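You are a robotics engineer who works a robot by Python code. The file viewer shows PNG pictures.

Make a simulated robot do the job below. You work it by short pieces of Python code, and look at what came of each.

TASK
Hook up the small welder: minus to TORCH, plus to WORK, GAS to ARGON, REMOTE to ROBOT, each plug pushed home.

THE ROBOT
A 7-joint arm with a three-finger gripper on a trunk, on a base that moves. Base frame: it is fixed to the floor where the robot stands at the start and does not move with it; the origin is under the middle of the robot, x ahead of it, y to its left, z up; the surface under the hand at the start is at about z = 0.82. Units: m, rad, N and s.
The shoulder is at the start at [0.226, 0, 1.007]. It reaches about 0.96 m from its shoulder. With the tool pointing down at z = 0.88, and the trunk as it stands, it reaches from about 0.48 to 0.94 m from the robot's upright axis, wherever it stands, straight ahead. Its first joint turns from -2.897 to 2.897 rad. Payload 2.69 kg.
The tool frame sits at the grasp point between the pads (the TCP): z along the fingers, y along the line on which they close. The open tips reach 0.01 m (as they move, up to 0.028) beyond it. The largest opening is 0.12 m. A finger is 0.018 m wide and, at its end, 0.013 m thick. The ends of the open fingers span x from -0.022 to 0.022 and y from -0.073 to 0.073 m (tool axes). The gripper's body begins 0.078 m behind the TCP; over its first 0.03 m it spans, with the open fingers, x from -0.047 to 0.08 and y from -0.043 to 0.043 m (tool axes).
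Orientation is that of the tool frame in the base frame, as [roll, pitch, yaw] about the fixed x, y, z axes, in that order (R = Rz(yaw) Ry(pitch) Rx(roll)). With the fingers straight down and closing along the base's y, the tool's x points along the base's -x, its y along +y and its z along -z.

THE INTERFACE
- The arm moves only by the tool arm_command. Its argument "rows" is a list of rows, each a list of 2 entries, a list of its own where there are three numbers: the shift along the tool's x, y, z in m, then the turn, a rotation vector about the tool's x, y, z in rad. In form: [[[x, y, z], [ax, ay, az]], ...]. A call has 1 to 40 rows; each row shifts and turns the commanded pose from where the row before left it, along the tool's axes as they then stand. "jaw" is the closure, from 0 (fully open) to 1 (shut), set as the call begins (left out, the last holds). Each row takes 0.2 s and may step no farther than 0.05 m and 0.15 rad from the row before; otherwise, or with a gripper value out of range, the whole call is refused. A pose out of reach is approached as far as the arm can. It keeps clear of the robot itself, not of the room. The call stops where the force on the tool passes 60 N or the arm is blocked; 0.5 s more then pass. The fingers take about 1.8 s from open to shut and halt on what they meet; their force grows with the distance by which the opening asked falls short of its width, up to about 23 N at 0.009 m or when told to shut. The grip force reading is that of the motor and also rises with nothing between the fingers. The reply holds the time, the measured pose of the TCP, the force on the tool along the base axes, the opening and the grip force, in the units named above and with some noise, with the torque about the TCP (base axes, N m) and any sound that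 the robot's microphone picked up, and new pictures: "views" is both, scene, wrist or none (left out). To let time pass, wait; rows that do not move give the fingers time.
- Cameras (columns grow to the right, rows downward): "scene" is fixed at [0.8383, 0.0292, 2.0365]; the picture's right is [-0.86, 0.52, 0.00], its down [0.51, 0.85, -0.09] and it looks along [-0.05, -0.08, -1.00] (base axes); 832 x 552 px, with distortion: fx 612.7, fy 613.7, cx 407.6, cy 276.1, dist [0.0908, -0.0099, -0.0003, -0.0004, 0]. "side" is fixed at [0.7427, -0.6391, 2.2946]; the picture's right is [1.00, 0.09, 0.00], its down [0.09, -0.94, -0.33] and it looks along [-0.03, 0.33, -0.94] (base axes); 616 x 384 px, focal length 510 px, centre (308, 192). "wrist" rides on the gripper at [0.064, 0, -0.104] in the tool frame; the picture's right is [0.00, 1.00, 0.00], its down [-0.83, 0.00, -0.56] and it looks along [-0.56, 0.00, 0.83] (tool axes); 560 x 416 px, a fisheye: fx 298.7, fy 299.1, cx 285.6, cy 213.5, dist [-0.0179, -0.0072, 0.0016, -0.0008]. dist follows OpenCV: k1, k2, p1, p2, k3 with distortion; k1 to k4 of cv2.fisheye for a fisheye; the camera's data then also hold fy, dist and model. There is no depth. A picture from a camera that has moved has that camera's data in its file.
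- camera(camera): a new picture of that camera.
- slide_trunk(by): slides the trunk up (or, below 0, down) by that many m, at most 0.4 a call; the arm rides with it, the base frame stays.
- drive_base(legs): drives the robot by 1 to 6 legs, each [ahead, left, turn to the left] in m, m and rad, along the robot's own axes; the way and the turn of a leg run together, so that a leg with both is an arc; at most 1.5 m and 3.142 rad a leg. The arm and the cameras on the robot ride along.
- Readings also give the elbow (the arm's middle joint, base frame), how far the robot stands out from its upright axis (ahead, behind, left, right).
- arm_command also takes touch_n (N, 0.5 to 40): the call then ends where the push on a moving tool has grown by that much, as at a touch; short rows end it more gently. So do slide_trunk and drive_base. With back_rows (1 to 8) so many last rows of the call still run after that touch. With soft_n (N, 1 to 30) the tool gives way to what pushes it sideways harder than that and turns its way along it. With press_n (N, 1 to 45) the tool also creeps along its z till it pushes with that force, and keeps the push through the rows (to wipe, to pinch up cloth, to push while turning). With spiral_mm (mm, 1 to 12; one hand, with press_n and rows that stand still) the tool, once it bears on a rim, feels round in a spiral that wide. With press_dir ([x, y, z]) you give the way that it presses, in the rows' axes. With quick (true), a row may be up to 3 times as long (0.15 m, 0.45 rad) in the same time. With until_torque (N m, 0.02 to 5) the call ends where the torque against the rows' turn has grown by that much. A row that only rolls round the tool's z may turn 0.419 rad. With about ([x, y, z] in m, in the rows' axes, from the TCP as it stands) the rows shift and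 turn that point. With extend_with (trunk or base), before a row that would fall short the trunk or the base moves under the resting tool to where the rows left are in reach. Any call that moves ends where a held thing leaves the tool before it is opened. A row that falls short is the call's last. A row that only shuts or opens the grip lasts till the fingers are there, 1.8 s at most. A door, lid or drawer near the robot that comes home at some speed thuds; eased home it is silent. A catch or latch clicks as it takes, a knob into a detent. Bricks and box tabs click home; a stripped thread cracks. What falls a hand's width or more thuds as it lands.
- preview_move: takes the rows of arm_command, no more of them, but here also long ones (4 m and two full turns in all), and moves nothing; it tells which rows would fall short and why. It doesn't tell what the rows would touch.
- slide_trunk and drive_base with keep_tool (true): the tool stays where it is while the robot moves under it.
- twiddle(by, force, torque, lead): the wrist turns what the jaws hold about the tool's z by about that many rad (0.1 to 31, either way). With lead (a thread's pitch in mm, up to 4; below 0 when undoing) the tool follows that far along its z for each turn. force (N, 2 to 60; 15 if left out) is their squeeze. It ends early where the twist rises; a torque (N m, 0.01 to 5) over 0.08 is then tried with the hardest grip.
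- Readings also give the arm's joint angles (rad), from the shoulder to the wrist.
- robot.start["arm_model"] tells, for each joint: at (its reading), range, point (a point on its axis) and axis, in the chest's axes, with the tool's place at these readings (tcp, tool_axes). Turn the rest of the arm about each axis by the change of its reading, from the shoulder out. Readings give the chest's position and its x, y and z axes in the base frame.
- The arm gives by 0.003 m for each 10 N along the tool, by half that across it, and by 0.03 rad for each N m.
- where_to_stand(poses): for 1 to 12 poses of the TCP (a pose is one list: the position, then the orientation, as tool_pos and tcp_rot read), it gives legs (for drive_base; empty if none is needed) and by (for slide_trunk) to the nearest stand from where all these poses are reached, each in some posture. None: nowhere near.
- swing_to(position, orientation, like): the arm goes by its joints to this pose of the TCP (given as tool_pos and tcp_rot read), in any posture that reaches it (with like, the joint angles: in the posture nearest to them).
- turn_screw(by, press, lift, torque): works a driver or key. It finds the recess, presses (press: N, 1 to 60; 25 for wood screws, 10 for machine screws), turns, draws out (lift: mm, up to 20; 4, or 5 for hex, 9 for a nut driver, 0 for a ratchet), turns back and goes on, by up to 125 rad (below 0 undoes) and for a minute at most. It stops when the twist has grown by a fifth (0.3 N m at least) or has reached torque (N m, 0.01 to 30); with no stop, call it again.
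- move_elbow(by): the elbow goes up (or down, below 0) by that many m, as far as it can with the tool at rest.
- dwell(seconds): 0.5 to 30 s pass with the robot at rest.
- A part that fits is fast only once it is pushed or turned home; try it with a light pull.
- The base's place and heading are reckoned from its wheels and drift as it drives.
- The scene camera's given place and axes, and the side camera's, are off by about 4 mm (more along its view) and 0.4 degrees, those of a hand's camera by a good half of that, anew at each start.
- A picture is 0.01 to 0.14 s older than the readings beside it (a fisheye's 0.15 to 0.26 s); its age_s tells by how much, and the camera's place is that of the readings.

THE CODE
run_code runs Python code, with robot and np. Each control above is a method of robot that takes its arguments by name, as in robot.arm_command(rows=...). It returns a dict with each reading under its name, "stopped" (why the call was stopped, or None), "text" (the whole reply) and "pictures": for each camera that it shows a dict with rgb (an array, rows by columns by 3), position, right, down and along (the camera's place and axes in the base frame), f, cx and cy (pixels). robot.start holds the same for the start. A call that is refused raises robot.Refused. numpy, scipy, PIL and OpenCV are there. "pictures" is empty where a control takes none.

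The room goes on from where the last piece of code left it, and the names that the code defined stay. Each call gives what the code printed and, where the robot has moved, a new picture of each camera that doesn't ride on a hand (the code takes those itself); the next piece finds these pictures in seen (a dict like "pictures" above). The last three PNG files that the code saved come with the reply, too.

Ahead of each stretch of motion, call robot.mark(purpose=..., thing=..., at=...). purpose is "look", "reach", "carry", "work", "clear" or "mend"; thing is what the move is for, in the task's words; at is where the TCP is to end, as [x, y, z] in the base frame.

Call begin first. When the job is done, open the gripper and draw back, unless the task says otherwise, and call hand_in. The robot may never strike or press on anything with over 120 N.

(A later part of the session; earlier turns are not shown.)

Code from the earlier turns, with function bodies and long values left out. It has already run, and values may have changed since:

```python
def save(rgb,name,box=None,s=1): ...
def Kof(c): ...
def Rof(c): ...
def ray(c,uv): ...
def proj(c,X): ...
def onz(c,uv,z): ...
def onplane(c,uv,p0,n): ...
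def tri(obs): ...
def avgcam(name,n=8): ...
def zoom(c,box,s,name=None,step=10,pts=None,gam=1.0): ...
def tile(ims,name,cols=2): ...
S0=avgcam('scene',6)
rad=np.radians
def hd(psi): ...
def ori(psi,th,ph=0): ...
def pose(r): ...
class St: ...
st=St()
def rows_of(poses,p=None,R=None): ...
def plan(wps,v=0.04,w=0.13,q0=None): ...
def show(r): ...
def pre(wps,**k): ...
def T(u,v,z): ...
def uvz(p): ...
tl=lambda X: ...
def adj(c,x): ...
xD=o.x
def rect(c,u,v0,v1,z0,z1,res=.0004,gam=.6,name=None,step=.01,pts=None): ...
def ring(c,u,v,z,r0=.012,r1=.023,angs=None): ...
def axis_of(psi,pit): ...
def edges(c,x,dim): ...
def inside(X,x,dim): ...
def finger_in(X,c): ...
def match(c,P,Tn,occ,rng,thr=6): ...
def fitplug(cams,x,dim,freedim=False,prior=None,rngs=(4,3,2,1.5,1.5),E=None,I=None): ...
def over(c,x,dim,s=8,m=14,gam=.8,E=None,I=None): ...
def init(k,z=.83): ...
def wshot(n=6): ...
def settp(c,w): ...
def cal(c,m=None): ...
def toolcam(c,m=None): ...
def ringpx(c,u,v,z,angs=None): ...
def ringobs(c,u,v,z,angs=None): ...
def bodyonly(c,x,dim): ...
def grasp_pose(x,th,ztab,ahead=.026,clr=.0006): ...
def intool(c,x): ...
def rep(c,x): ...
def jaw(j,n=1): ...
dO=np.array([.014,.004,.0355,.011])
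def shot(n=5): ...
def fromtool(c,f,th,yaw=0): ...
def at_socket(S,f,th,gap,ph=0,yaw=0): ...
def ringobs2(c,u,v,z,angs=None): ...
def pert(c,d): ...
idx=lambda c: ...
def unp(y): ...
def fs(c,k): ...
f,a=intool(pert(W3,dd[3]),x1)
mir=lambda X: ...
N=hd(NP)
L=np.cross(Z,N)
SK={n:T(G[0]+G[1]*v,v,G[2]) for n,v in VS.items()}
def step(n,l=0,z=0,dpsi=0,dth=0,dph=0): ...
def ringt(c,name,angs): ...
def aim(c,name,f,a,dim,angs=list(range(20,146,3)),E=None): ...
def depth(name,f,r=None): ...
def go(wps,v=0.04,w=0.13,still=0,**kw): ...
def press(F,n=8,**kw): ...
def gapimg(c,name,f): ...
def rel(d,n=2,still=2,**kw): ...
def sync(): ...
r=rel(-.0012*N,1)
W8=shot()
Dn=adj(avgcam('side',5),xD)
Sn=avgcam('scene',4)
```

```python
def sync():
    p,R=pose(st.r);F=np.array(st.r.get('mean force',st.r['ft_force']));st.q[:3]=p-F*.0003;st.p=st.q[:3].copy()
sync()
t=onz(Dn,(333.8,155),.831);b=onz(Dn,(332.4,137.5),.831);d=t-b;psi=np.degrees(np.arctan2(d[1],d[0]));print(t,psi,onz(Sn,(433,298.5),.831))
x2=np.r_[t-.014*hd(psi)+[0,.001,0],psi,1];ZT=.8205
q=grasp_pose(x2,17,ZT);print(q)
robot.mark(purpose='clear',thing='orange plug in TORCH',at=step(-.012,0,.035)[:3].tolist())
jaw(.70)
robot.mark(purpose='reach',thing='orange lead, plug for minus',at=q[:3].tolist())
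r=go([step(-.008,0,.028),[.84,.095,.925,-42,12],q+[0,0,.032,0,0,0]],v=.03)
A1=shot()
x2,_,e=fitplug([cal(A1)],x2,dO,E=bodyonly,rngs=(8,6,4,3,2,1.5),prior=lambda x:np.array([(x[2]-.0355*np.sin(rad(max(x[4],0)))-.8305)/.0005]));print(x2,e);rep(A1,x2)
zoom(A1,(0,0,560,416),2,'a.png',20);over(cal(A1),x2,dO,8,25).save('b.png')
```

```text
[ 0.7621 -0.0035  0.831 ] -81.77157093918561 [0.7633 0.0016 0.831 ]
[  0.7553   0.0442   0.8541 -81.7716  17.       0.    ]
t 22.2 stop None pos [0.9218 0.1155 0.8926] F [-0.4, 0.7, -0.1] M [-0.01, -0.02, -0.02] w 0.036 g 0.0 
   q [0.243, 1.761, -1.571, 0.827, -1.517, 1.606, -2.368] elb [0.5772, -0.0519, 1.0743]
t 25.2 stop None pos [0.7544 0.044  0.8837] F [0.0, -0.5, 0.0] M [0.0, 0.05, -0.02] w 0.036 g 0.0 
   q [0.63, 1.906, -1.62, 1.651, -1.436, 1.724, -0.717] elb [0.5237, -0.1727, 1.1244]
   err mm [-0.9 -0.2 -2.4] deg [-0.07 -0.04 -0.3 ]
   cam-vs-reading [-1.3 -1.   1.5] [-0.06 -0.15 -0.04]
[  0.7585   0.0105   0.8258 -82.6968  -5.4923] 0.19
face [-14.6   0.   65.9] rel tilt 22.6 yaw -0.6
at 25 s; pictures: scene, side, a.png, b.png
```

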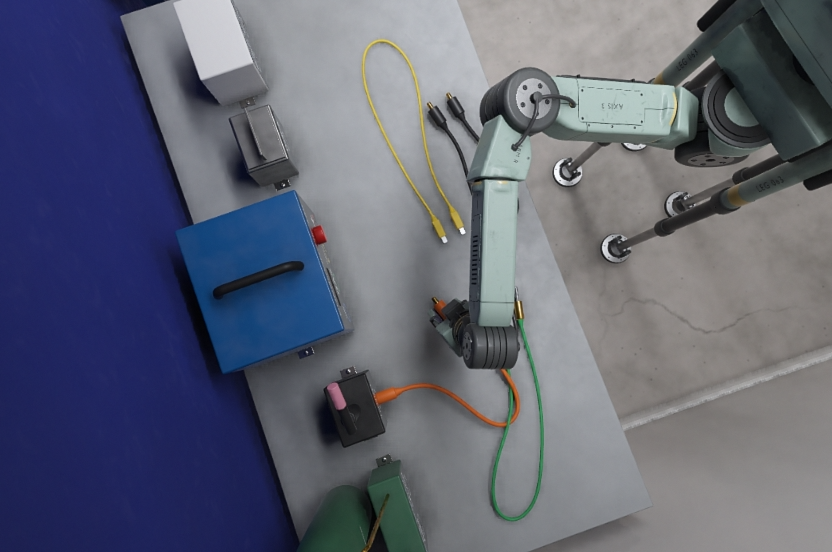

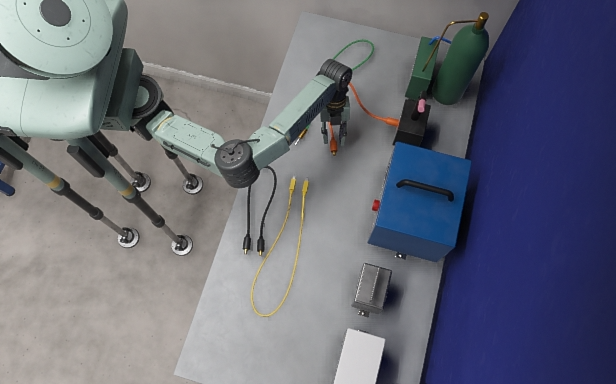

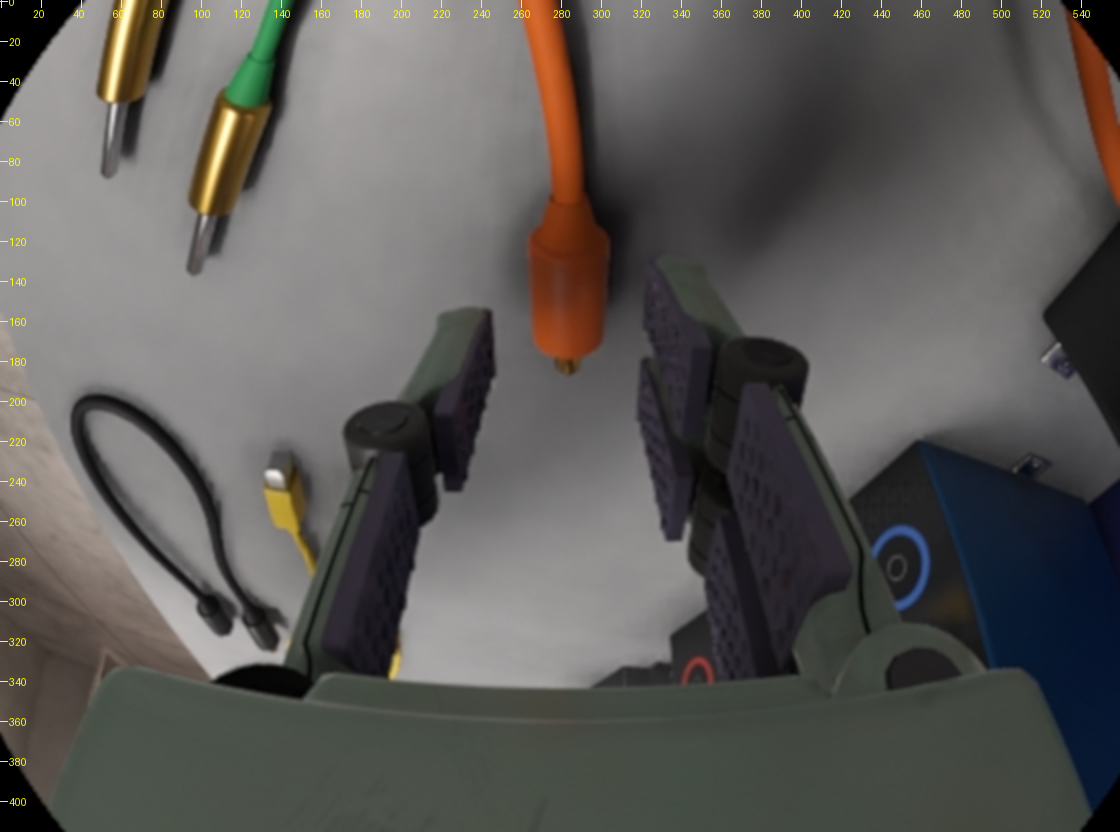

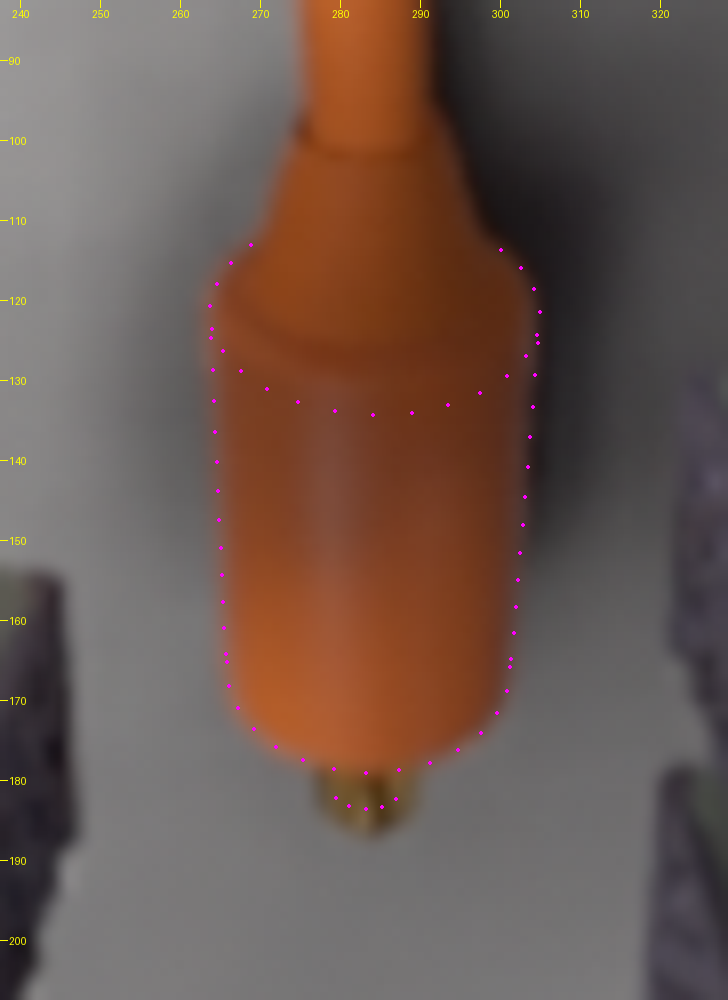

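```python
dO=np.array([.0142,.004,.0344,.0108])
def bodytip(c,x,dim):
    P,Tn=edges(c,x,dim);return np.r_[P[12:],P[-14:]],np.r_[Tn[12:],Tn[-14:]]
def ontable(dim,zc): return lambda x:np.array([(x[2]-dim[2]*np.sin(rad(max(x[4],0)))-zc)/.0006]*6)
x2,_,e=fitplug([cal(A1)],np.r_[.758,.0145,.8315,-82.7,1],dO,E=bodytip,rngs=(3,2,1.5),prior=ontable(dO,.8305));print(x2,e);rep(A1,x2)
Sn=avgcam('scene',4)
print(onz(Sn,(433.2,298.3),.832),x2[:3]+.014*axis_of(*x2[3:]))
tile([over(cal(A1),x2,dO,8,25),zoom(Sn,(420,285,460,325),12),zoom(Sn,(360,375,410,420),12)],'b.png',3)
```

```text
[  0.7581   0.0137   0.8304 -82.7267   0.    ] 0.31
face [-12.9   0.   60.5] rel tilt 17.1 yaw -0.6
[0.7628 0.0015 0.832 ] [ 0.7598 -0.0002  0.8304]
at 25 s; pictures: none, as the robot has not moved
```

View /workdir/runs/start0/b.png

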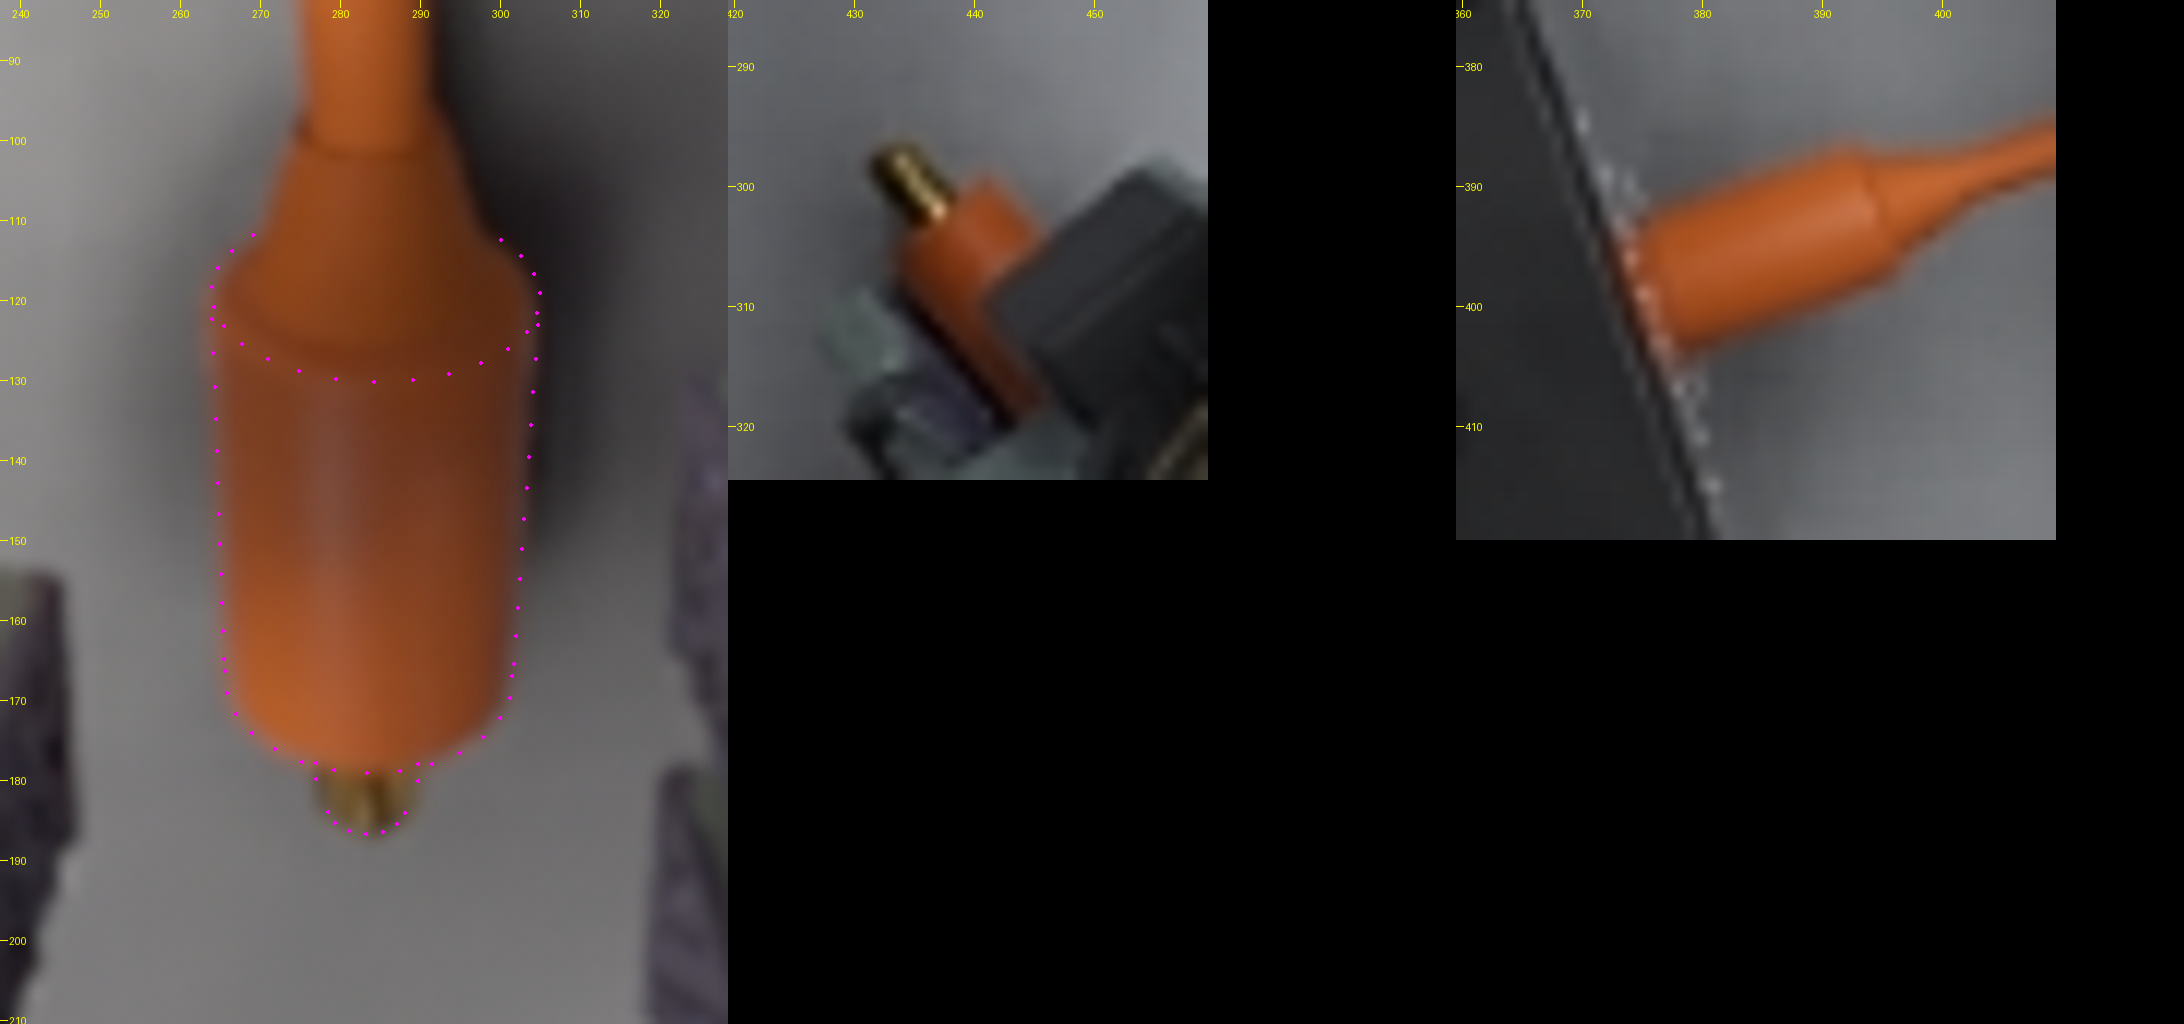

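```python
def resync(c,k=1.): st.q[:3]+=k*(c['tp'][0]-st.q[:3]);st.p=st.q[:3].copy()
def down(q):
    return go([q+[0,0,.012,0,0,0],q],v=.005,w=.03,touch_n=3)
resync(A1)
x2[2]=.831;x2[1]+=.0005
q=grasp_pose(x2,15.5,ZT,.0265,.0005);print(q)
r=down(q)
A2=shot()
x2b,_,e=fitplug([cal(A1),cal(A2)],x2,dO,E=bodytip,rngs=(4,3,2,1.5),prior=ontable(dO,.8308));print(x2b,e);rep(A2,x2b)
x2c,_,e=fitplug([cal(A2)],x2b,dO,E=bodytip,rngs=(2,1.5,1.5),prior=ontable(dO,.8308));print(x2c,e);rep(A2,x2c)
over(cal(A2),x2c,dO,8,25).save('b.png')
```

```text
[  0.7539   0.0467   0.8537 -82.7267  15.5      0.    ]
t 27.1 stop None pos [0.7543 0.0474 0.8571] F [1.3, 0.9, 1.0] M [-0.02, -0.01, -0.03] w 0.036 g 0.0 
   q [0.63, 1.864, -1.648, 1.663, -1.461, 1.681, -0.693] elb [0.5238, -0.1747, 1.1074]
   err mm [0.4 0.7 3.4] deg [-0.12 -0.21  0.13]
   cam-vs-reading [ 1.2  1.2 -1.6] [ 0.06 -0.06  0.1 ]
[  0.7579   0.0146   0.8312 -83.7035   0.7813] 0.54
face [-25.5  -1.4  33.2] rel tilt 14.8 yaw -1.2
[  0.7596   0.0154   0.8307 -81.506   -0.0091] 0.35
face [-24.9   0.3  33.5] rel tilt 15.6 yaw 1.0
at 27 s; pictures: scene, side, b.png
```

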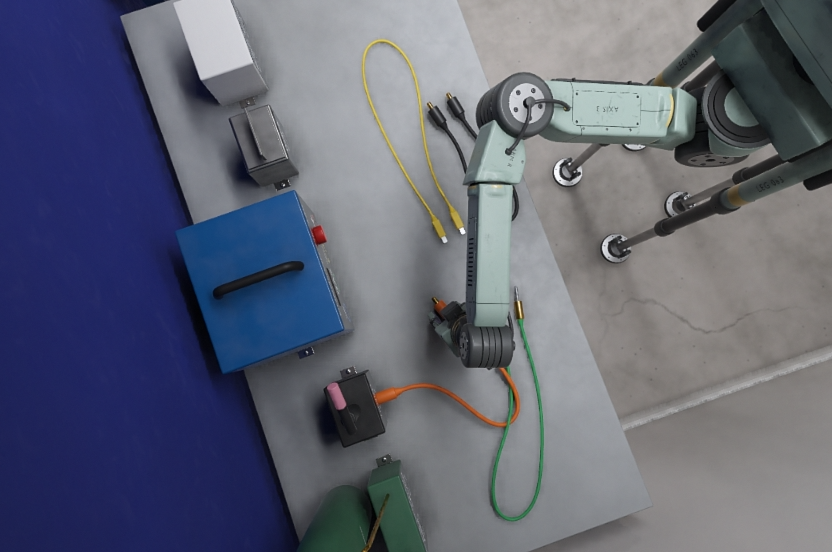

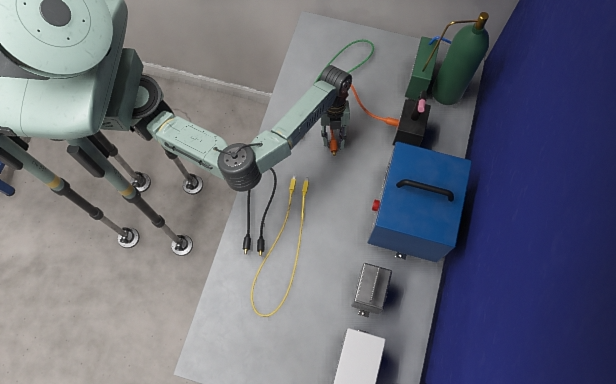

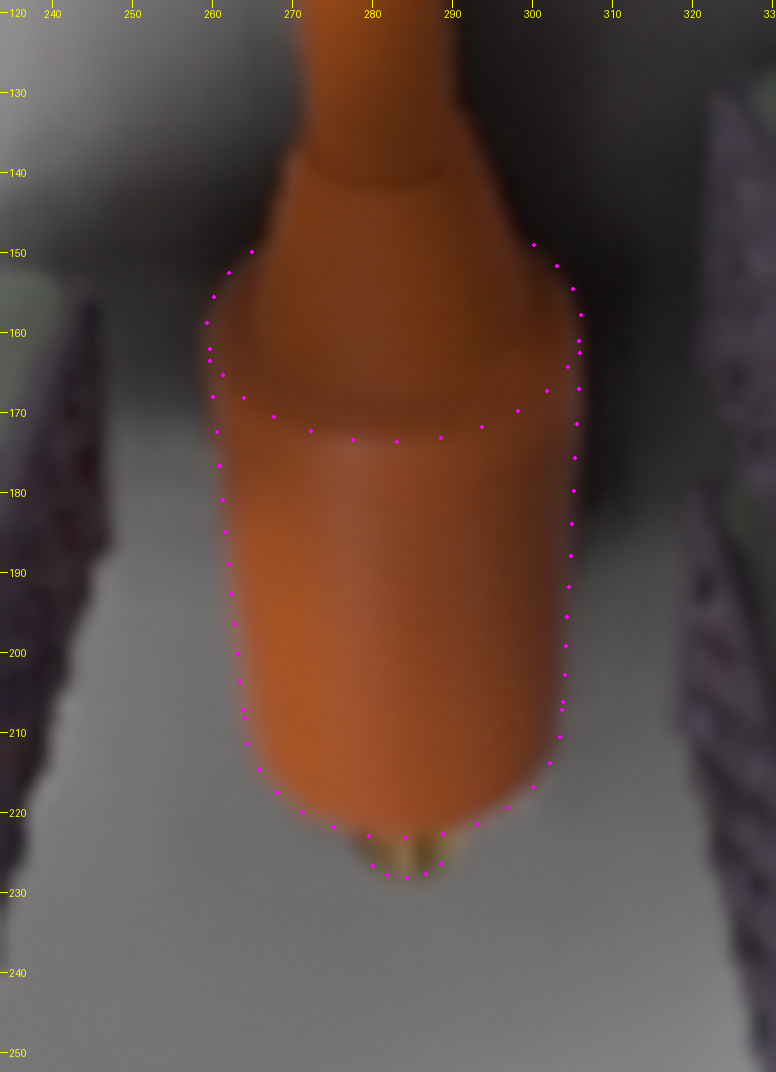

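```python
r=go([st.q+np.r_[-.0005*hd(st.q[3]),0,0,0]+[0,0,-.0045,0,0,0]],v=.0012,touch_n=2.5)
A2=shot()
x2c,_,e=fitplug([cal(A2)],x2c,dO,E=bodytip,rngs=(3,2,1.5,1.5),prior=ontable(dO,.8308));print(x2c,e);rep(A2,x2c)
jaw(1)
A3=shot();f,a=intool(A2,x2c);f[1]=0;th=np.degrees(np.arctan2(a[2],-a[0]))
tile([over(cal(A2),x2c,dO,7,25),over(cal(A3),fromtool(A3,f,th),dO,7,25)],'b.png')
```

```text
t 28.6 stop stopped in row 5: the force on the tool changed by as much as was asked; the commanded pose now lies on the row's line, as far along as the tool got pos [0.7549 0.048  0.8537] F [-0.1, 0.3, 1.4] M [0.04, 0.0, 0.01] w 0.036 g 0.0 
   q [0.628, 1.861, -1.653, 1.665, -1.464, 1.676, -0.691] elb [0.525, -0.1739, 1.1067]
   err mm [1.  1.3 0.1] deg [-0.12 -0.21  0.13]
   cam-vs-reading [ 0.7 -0.4 -0.2] [-0.02 -0.01  0.05]
[  0.7598   0.0143   0.8308 -81.1927   0.1552] 0.3
face [-26.4   0.1  31. ] rel tilt 15.5 yaw 1.4
t 29.4 stop None pos [0.7549 0.048  0.8537] F [0.3, 0.2, -0.1] M [-0.01, 0.02, -0.02] w 0.0223 g 22.8 
   q [0.628, 1.859, -1.651, 1.658, -1.459, 1.679, -0.698] elb [0.5255, -0.1758, 1.1063]
   cam-vs-reading [-0.1 -0.1 -0.3] [ 0.14 -0.03  0.02]
at 29 s; pictures: scene, side, b.png
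```

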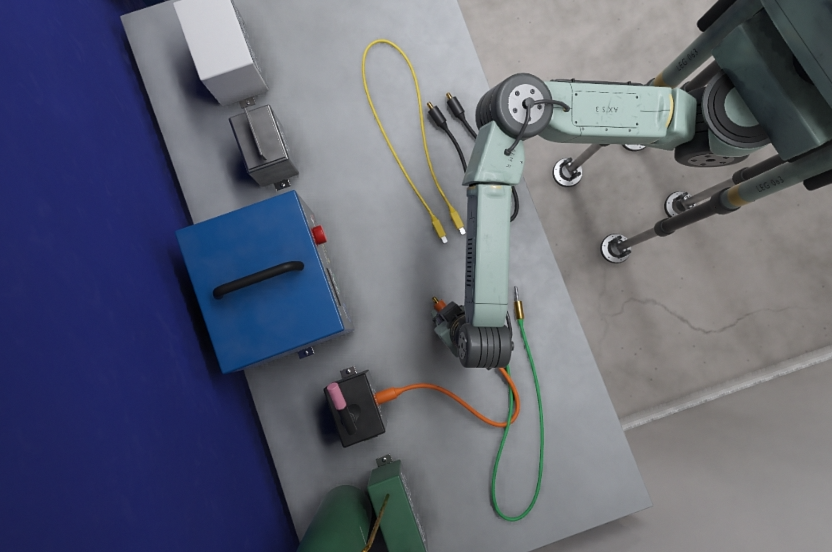

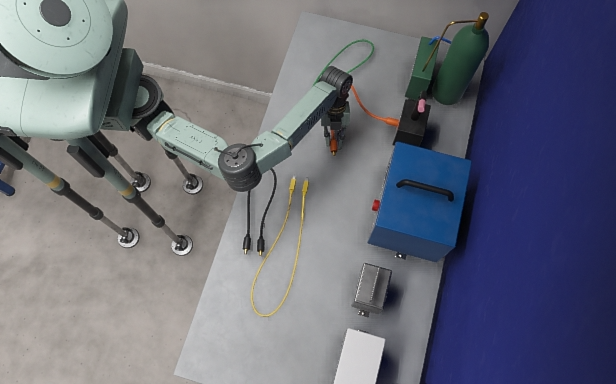

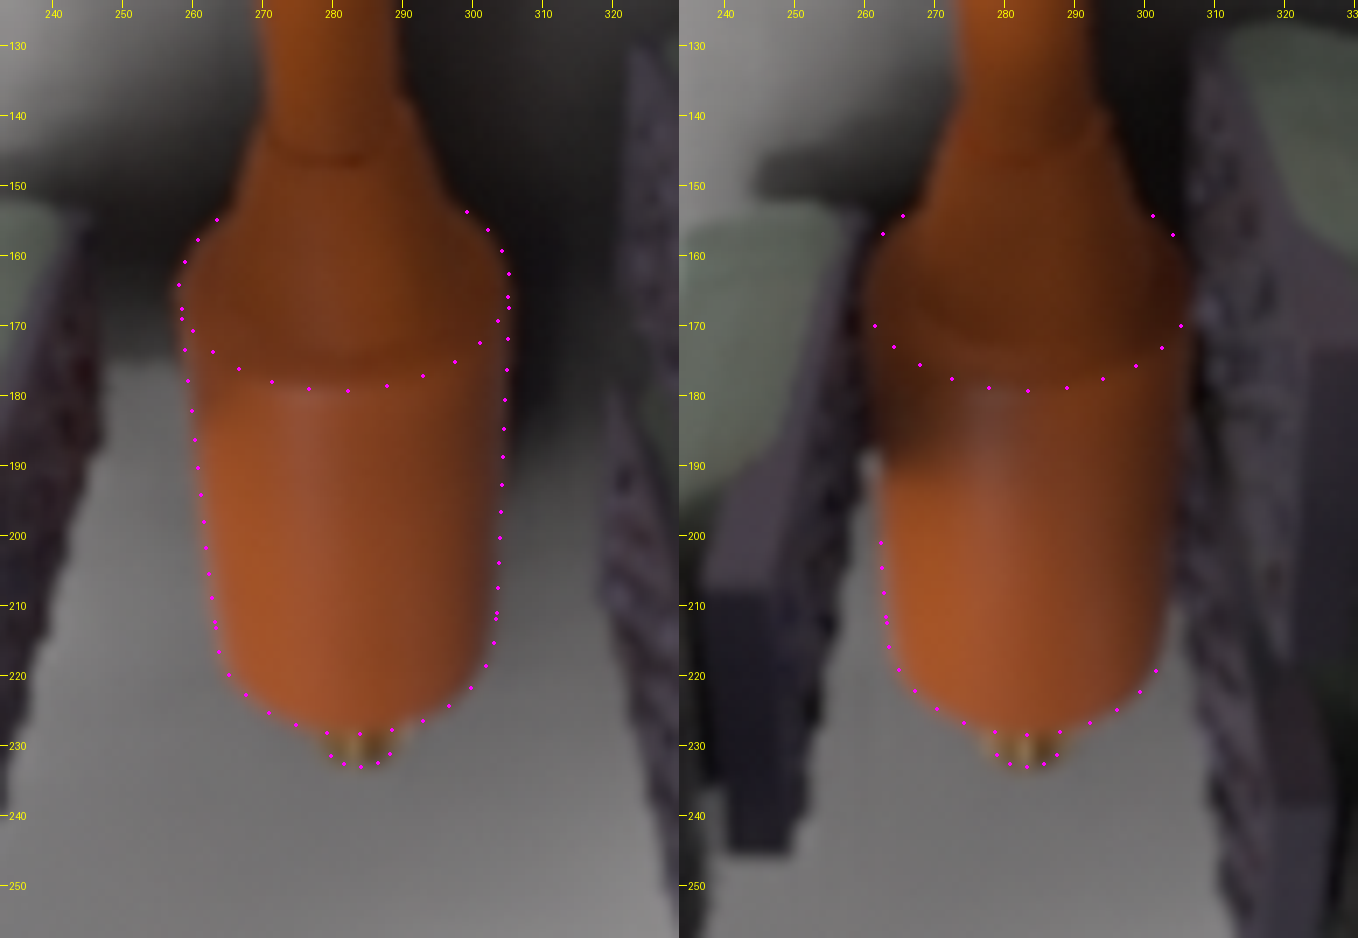

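```python
st.q[:2]+=[.0008,.0008];st.p=st.q[:3].copy()
qa=at_socket(SK['minus'],f,th,.014+.011);print(qa)
robot.mark(purpose='carry',thing='orange lead, plug for minus',at=qa[:3].tolist())
r=go([[.760,.040,.884,-76,15.5],[.805,-.018,.902,-30,15.5],qa],v=.028,w=.12,still=1)
A4=shot();aim(A4,'minus',f,a,dO,list(range(-30,146,3)))
over(cal(A4),fromtool(A4,f,th),dO,6,60).save('b.png')
```

```text
[  0.8609  -0.0478   0.8919 -10.8     15.5      0.    ]
t 32.6 stop None pos [ 0.8597 -0.0472  0.8928] F [0.0, -0.8, 0.2] M [-0.01, 0.0, -0.08] w 0.0223 g 22.6 
   q [0.806, 1.789, -1.525, 1.459, -1.566, 1.461, -2.281] elb [0.4935, -0.2299, 1.087]
   err mm [-1.2  0.6  0.9] deg [-0.21 -0.05 -0.18]
   cam-vs-reading [-0.2  0.1 -1.6] [ 0.17 -0.01  0.03]
socket-tip: map [12.2 -0.6 -0.2] ring on plane [12.2  0.4 -0.1] ring by size [15.6  0.4 -2.6] 41 0.04
axis [-9.5813  0.0691]
at 33 s; pictures: scene, side, a.png, b.png
```

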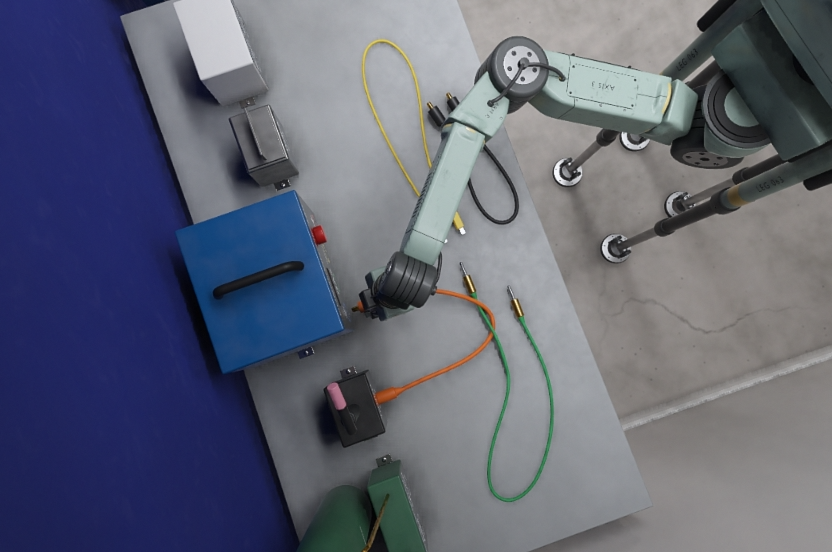

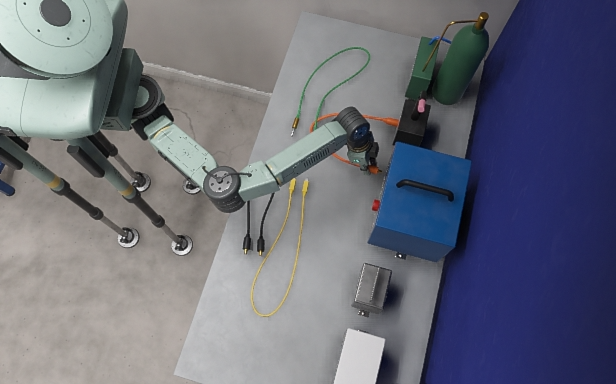

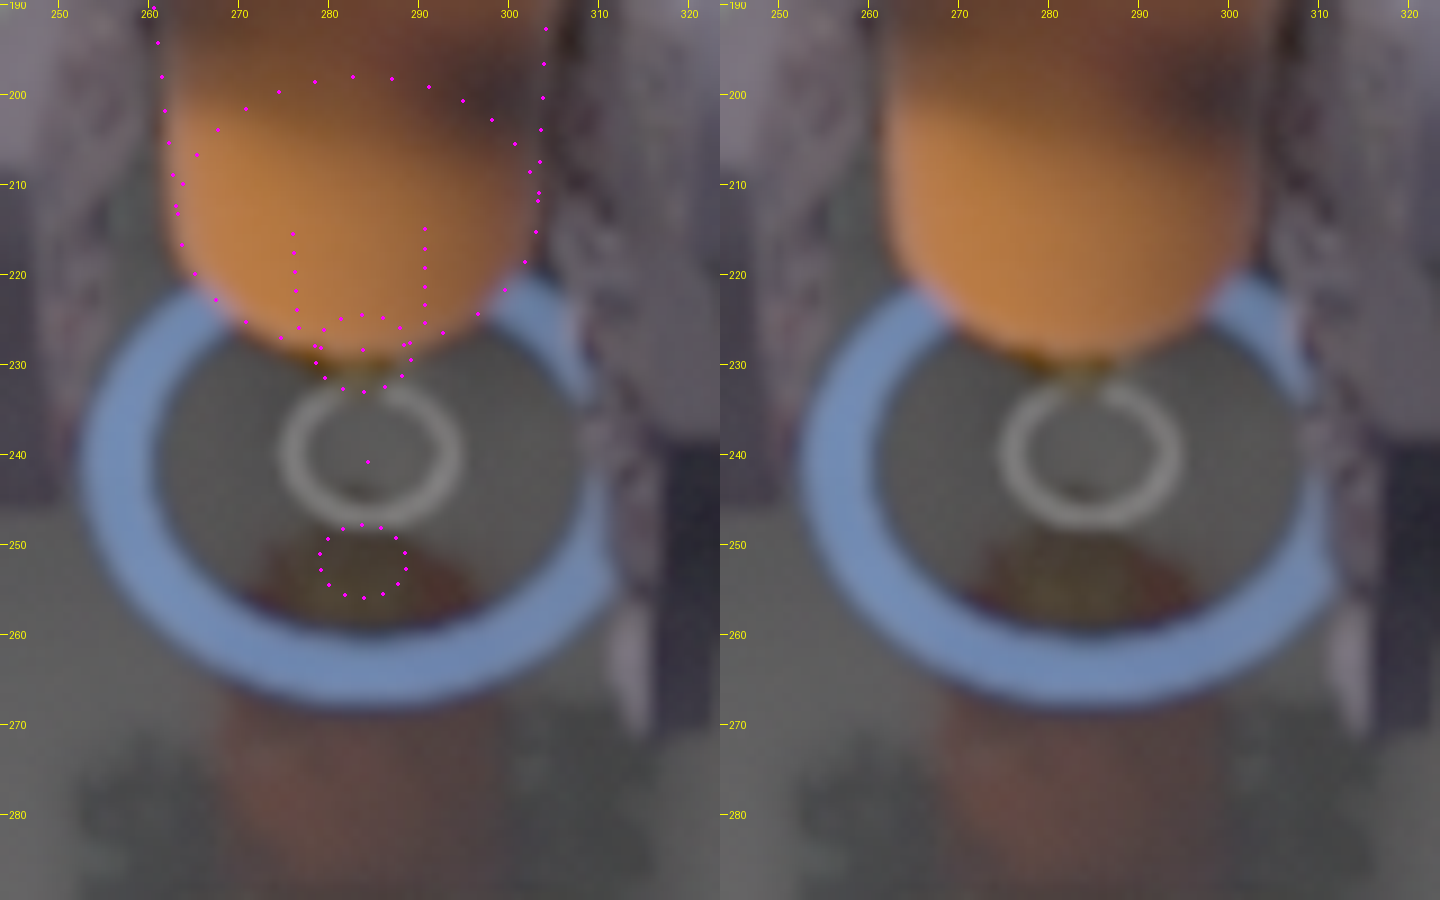

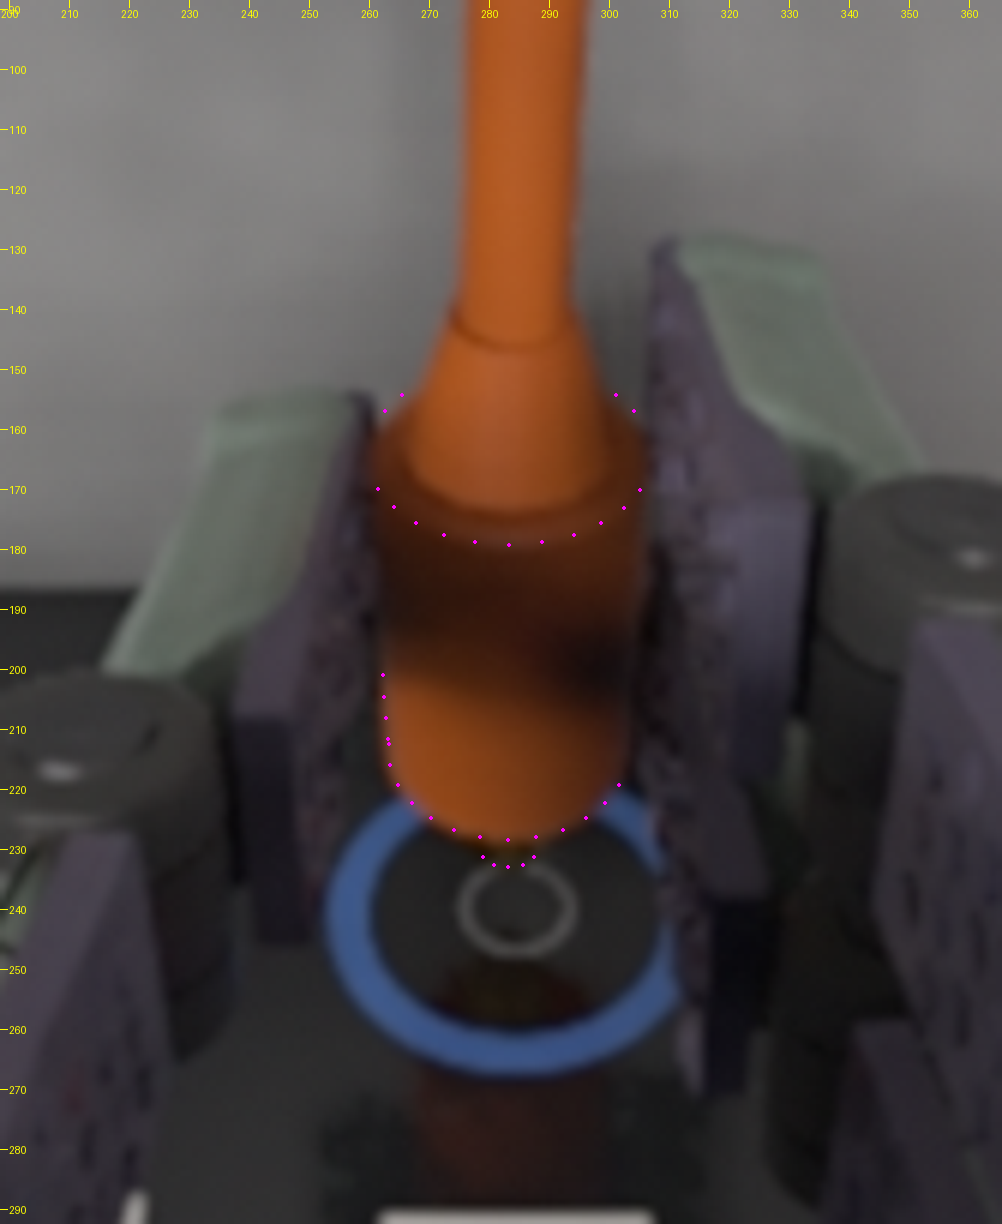

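```python
a[1]=0;a/=np.linalg.norm(a)
def fdepth(name,f): p,R=pose(st.r);return (p+R@f-SK[name])@N
robot.mark(purpose='work',thing='orange plug into minus',at=step(.0262)[:3].tolist())
r=go([step(.008,.0009,.0005),step(.021,.0009,.0005)],v=.003,touch_n=7);depth('minus',f)
if fdepth('minus',f)>-.0115:
    r=press(25,9);depth('minus',f)
A5=shot();gapimg(A5,'minus',f);zoom(A5,(220,120,350,290),7,'a.png',gam=.55)
```

```text
t 34.8 stop stopped in row 8: the force on the tool changed by as much as was asked; the commanded pose now lies on the row's line, as far along as the tool got pos [ 0.878  -0.0509  0.8915] F [3.2, -1.0, -0.3] M [-0.02, -0.12, -0.04] w 0.0223 g 23.1 
   q [0.766, 1.784, -1.534, 1.377, -1.566, 1.463, -2.325] elb [0.5034, -0.2198, 1.0841]
   err mm [-0.2 -0.9 -0.9] deg [-0.3   0.09 -0.15]
   face-socket (n,l,z) mm [-7.6 -0.  -0.4] F(n,l,z) [ 3.3 -0.4 -0.3] ["stopped in row 8: the force on the tool changed by as much as was asked; the commanded pose now lies on the row's line, as far along as the tool got"]
t 36.9 stop None pos [ 0.8847 -0.0506  0.8935] F [-23.6, 0.9, 0.3] M [0.04, 0.48, -0.12] w 0.0223 g 23.1 
   q [0.73, 1.778, -1.539, 1.304, -1.552, 1.478, -2.368] elb [0.5143, -0.2067, 1.0829]
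   face-socket (n,l,z) mm [-1.6  1.7  0.9] F(n,l,z) [-23.4  -3.5   0.3] ['mean force: [-16.11, 0.17, 0.65]', 'heard: snap']
   cam-vs-reading [ 0.8 -0.4  0.1] [0.02 0.02 0.06]
   gap by picture mm 0.75 35 0.04
at 37 s; pictures: scene, side, a.png
```

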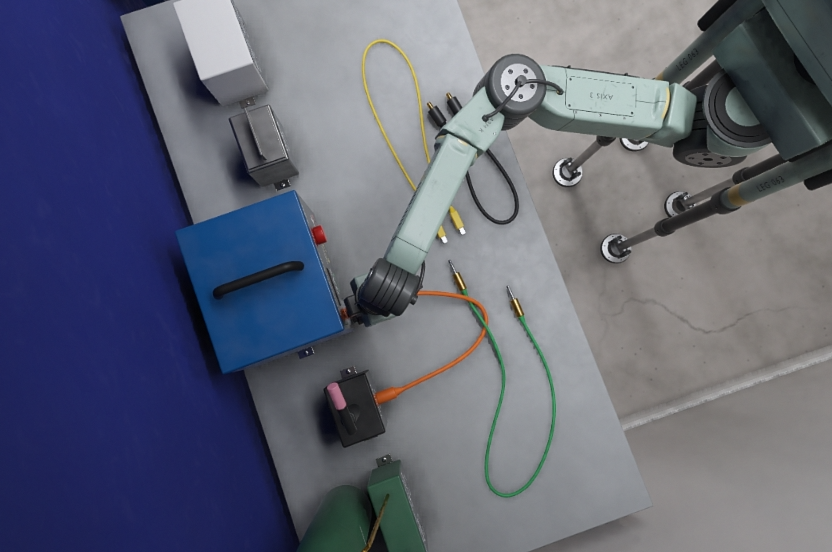

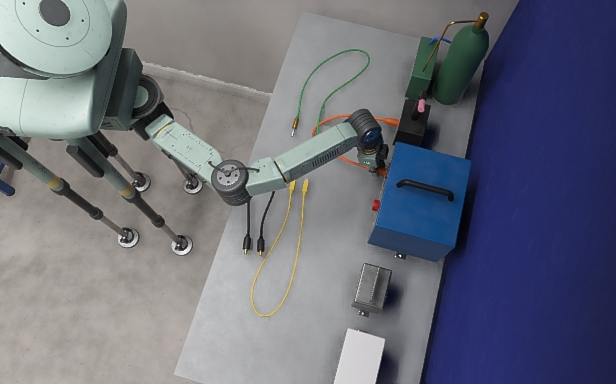

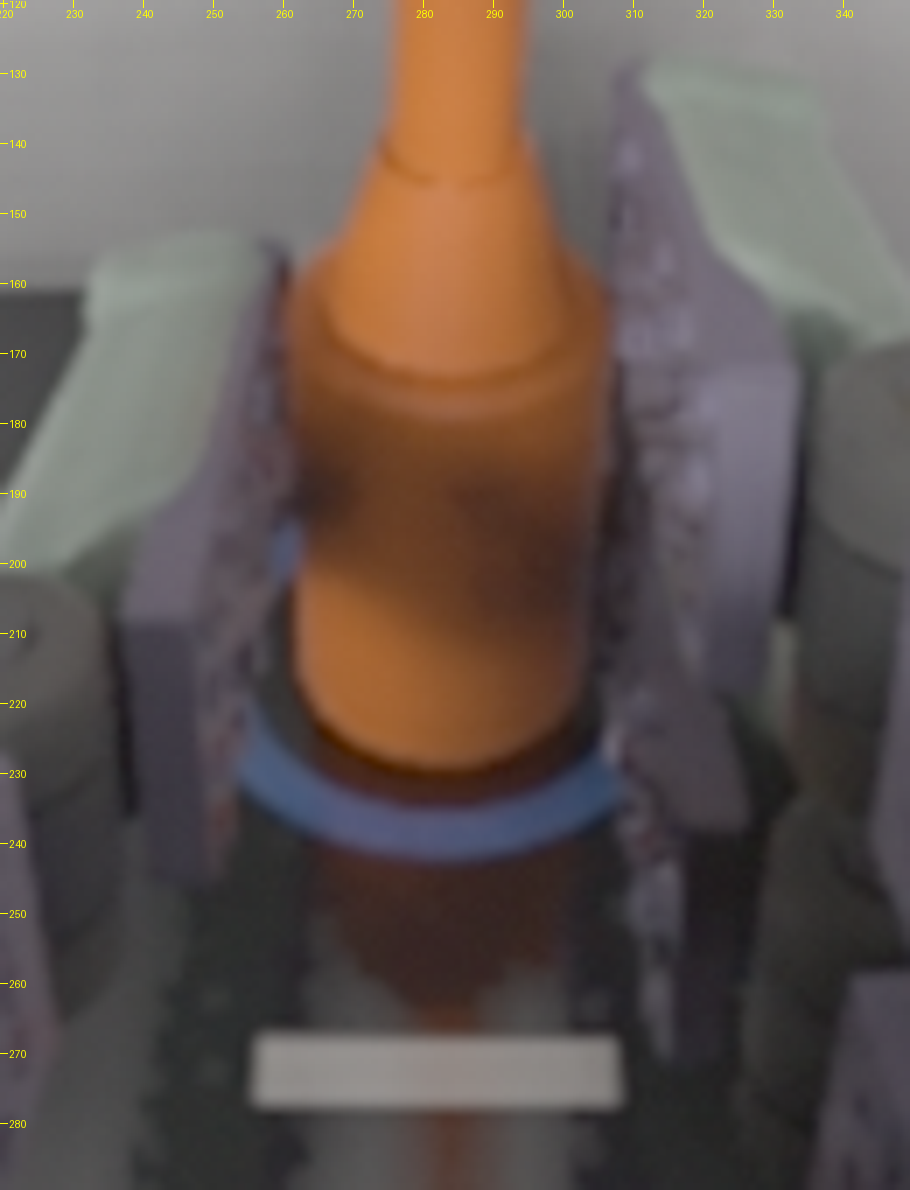

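```python
def Fn(): return np.array(st.r.get('mean force',st.r['ft_force']))@N
def pulltest(name,f,F=4.):
    F0=np.array(st.r['ft_force'])@N;d=(F-1.5-F0)/3100
    rel(-d*N,4);depth(name,f)
    for _ in range(2):
        if Fn()<F-1.3: rel(-(F-Fn())/3100*N,1);depth(name,f)
pulltest('minus',f)
A6=shot();gapimg(A6,'minus',f);sync()
Sn=avgcam('scene',4);Dn=adj(avgcam('side',4),xD)
zoom(A6,(0,0,560,416),2,'a.png',20)
```

```text
t 38.2 stop None pos [ 0.8843 -0.0506  0.893 ] F [-2.8, -0.9, -0.2] M [0.02, 0.16, -0.03] w 0.0223 g 22.5 
   q [0.744, 1.78, -1.539, 1.33, -1.562, 1.464, -2.351] elb [0.5096, -0.2116, 1.0821]
   face-socket (n,l,z) mm [-1.6  1.5  0.9] F(n,l,z) [-2.6 -1.4 -0.2] ['mean force: [-3.38, 0.09, -0.52]']
t 38.9 stop None pos [ 0.8846 -0.0524  0.8916] F [4.3, -1.5, 0.1] M [-0.02, -0.04, -0.03] w 0.0223 g 22.9 
   q [0.75, 1.782, -1.538, 1.344, -1.569, 1.457, -2.342] elb [0.508, -0.2158, 1.0863]
   face-socket (n,l,z) mm [-0.8 -0.1 -0.2] F(n,l,z) [ 4.5 -0.7  0.1] ['mean force: [4.53, -1.04, -0.23]']
   cam-vs-reading [-0.6  1.3  0.4] [ 0.12  0.04 -0.07]
   gap by picture mm 0.88 31 0.02
at 39 s; pictures: scene, side, a.png
```

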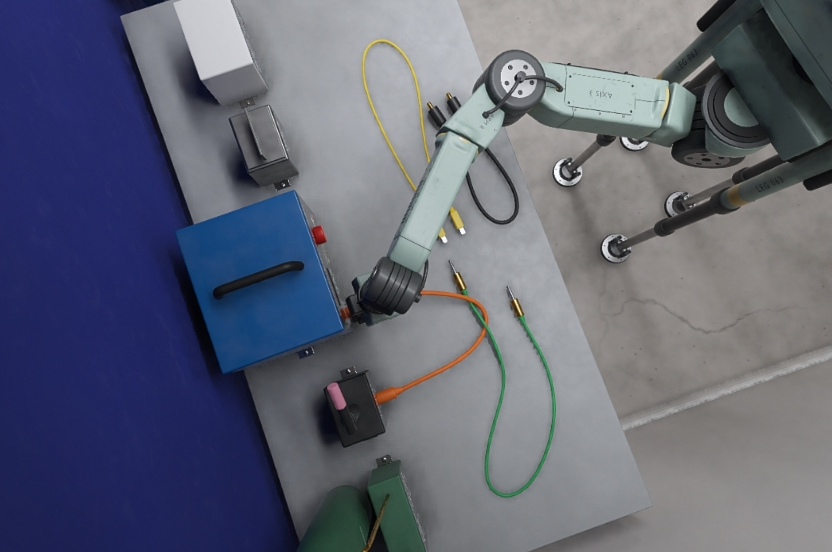

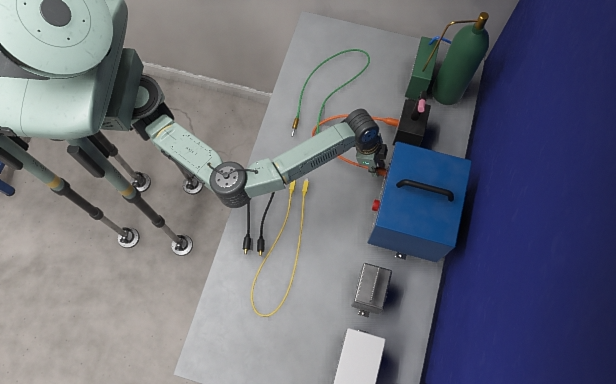

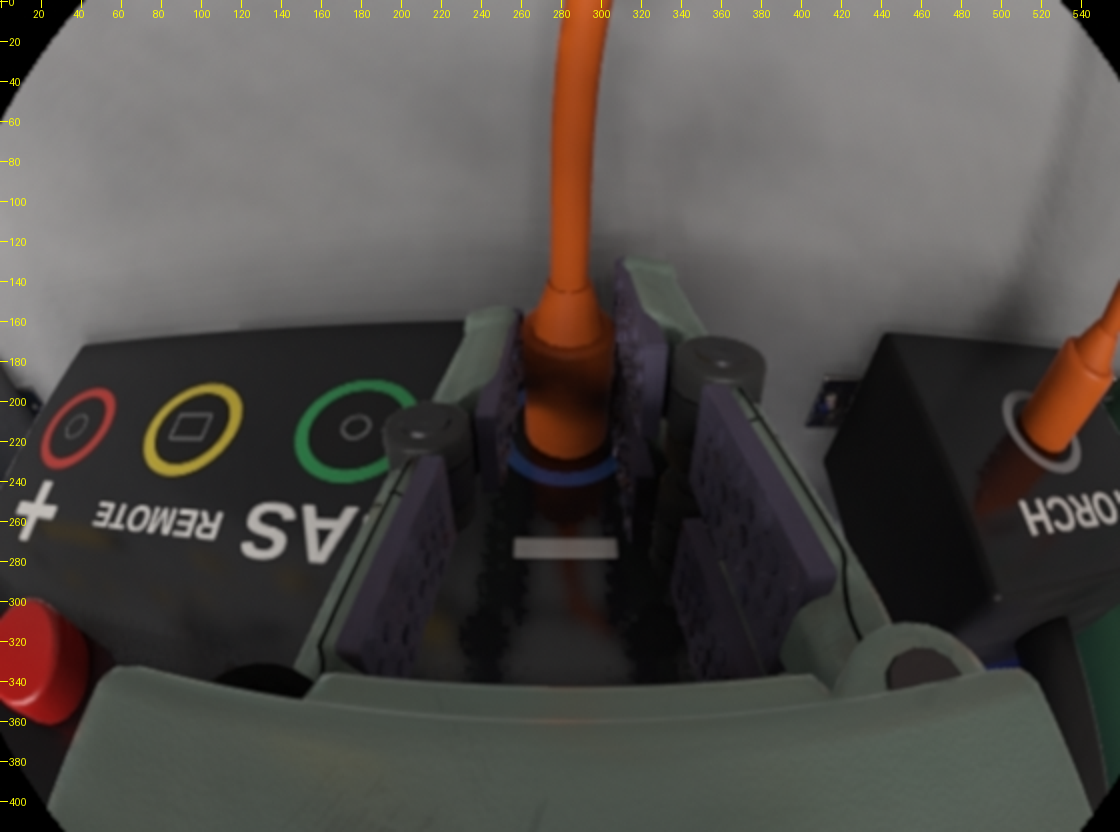

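```python
xk=init('K1',.831);q=grasp_pose(xk,15.5,ZT,.0265);print(xk,q)
for uv in [(419,95),(420.5,108),(422,122),(424,140)]: print(onz(S0,uv,.823))
wp=[step(-.011,0,.03),[.76,-.13,.94,-35,15.5],[.60,-.27,.91,-82,15.5],q+[0,0,.03,0,0,0]];pre(wp)
robot.mark(purpose='clear',thing='orange plug in minus',at=wp[0][:3].tolist())
jaw(.745)
robot.mark(purpose='reach',thing='black lead, plug for plus',at=q[:3].tolist())
r=go(wp,v=.036,still=1)
B1=shot()
xk,_,e=fitplug([cal(B1)],xk,dO,E=bodytip,rngs=(6,4,3,2,1.5),prior=ontable(dO,.8308));print(xk,e);rep(B1,xk)
zoom(B1,(0,0,560,416),2,'a.png',20);over(cal(B1),xk,dO,8,25,gam=.5).save('b.png')
```

```text
[  0.5665  -0.3263   0.831  -88.392    0.    ] [  0.5656  -0.2935   0.8538 -88.392   15.5      0.    ]
[ 0.5737 -0.3657  0.823 ]
[ 0.5849 -0.3413  0.823 ]
[ 0.5971 -0.3152  0.823 ]
[ 0.6127 -0.2815  0.823 ]
every row is in reach
t 39.9 stop None pos [ 0.8847 -0.0523  0.8917] F [-0.2, 0.9, 0.3] M [0.01, 0.01, 0.0] w 0.0301 g 0.1 
   q [0.749, 1.782, -1.539, 1.342, -1.567, 1.457, -2.342] elb [0.508, -0.2153, 1.0835]
t 43.4 stop None pos [ 0.5636 -0.2909  0.8841] F [-0.2, 1.0, 0.1] M [0.04, 0.01, 0.0] w 0.0301 g 0.0 
   q [1.702, 1.906, -1.466, 2.105, -1.482, 1.585, -1.182] elb [0.219, -0.3395, 1.1285]
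   err mm [-2.   2.6  0.3] deg [ 0.04 -0.25 -0.21]
   cam-vs-reading [-1.  -1.2  0.1] [ 0.05 -0.15  0.22]
[  0.5706  -0.3259   0.8312 -83.8486   0.7346] 0.25
face [-19.2   6.2  60.2] rel tilt 14.7 yaw 4.6
at 43 s; pictures: scene, side, a.png, b.png
```

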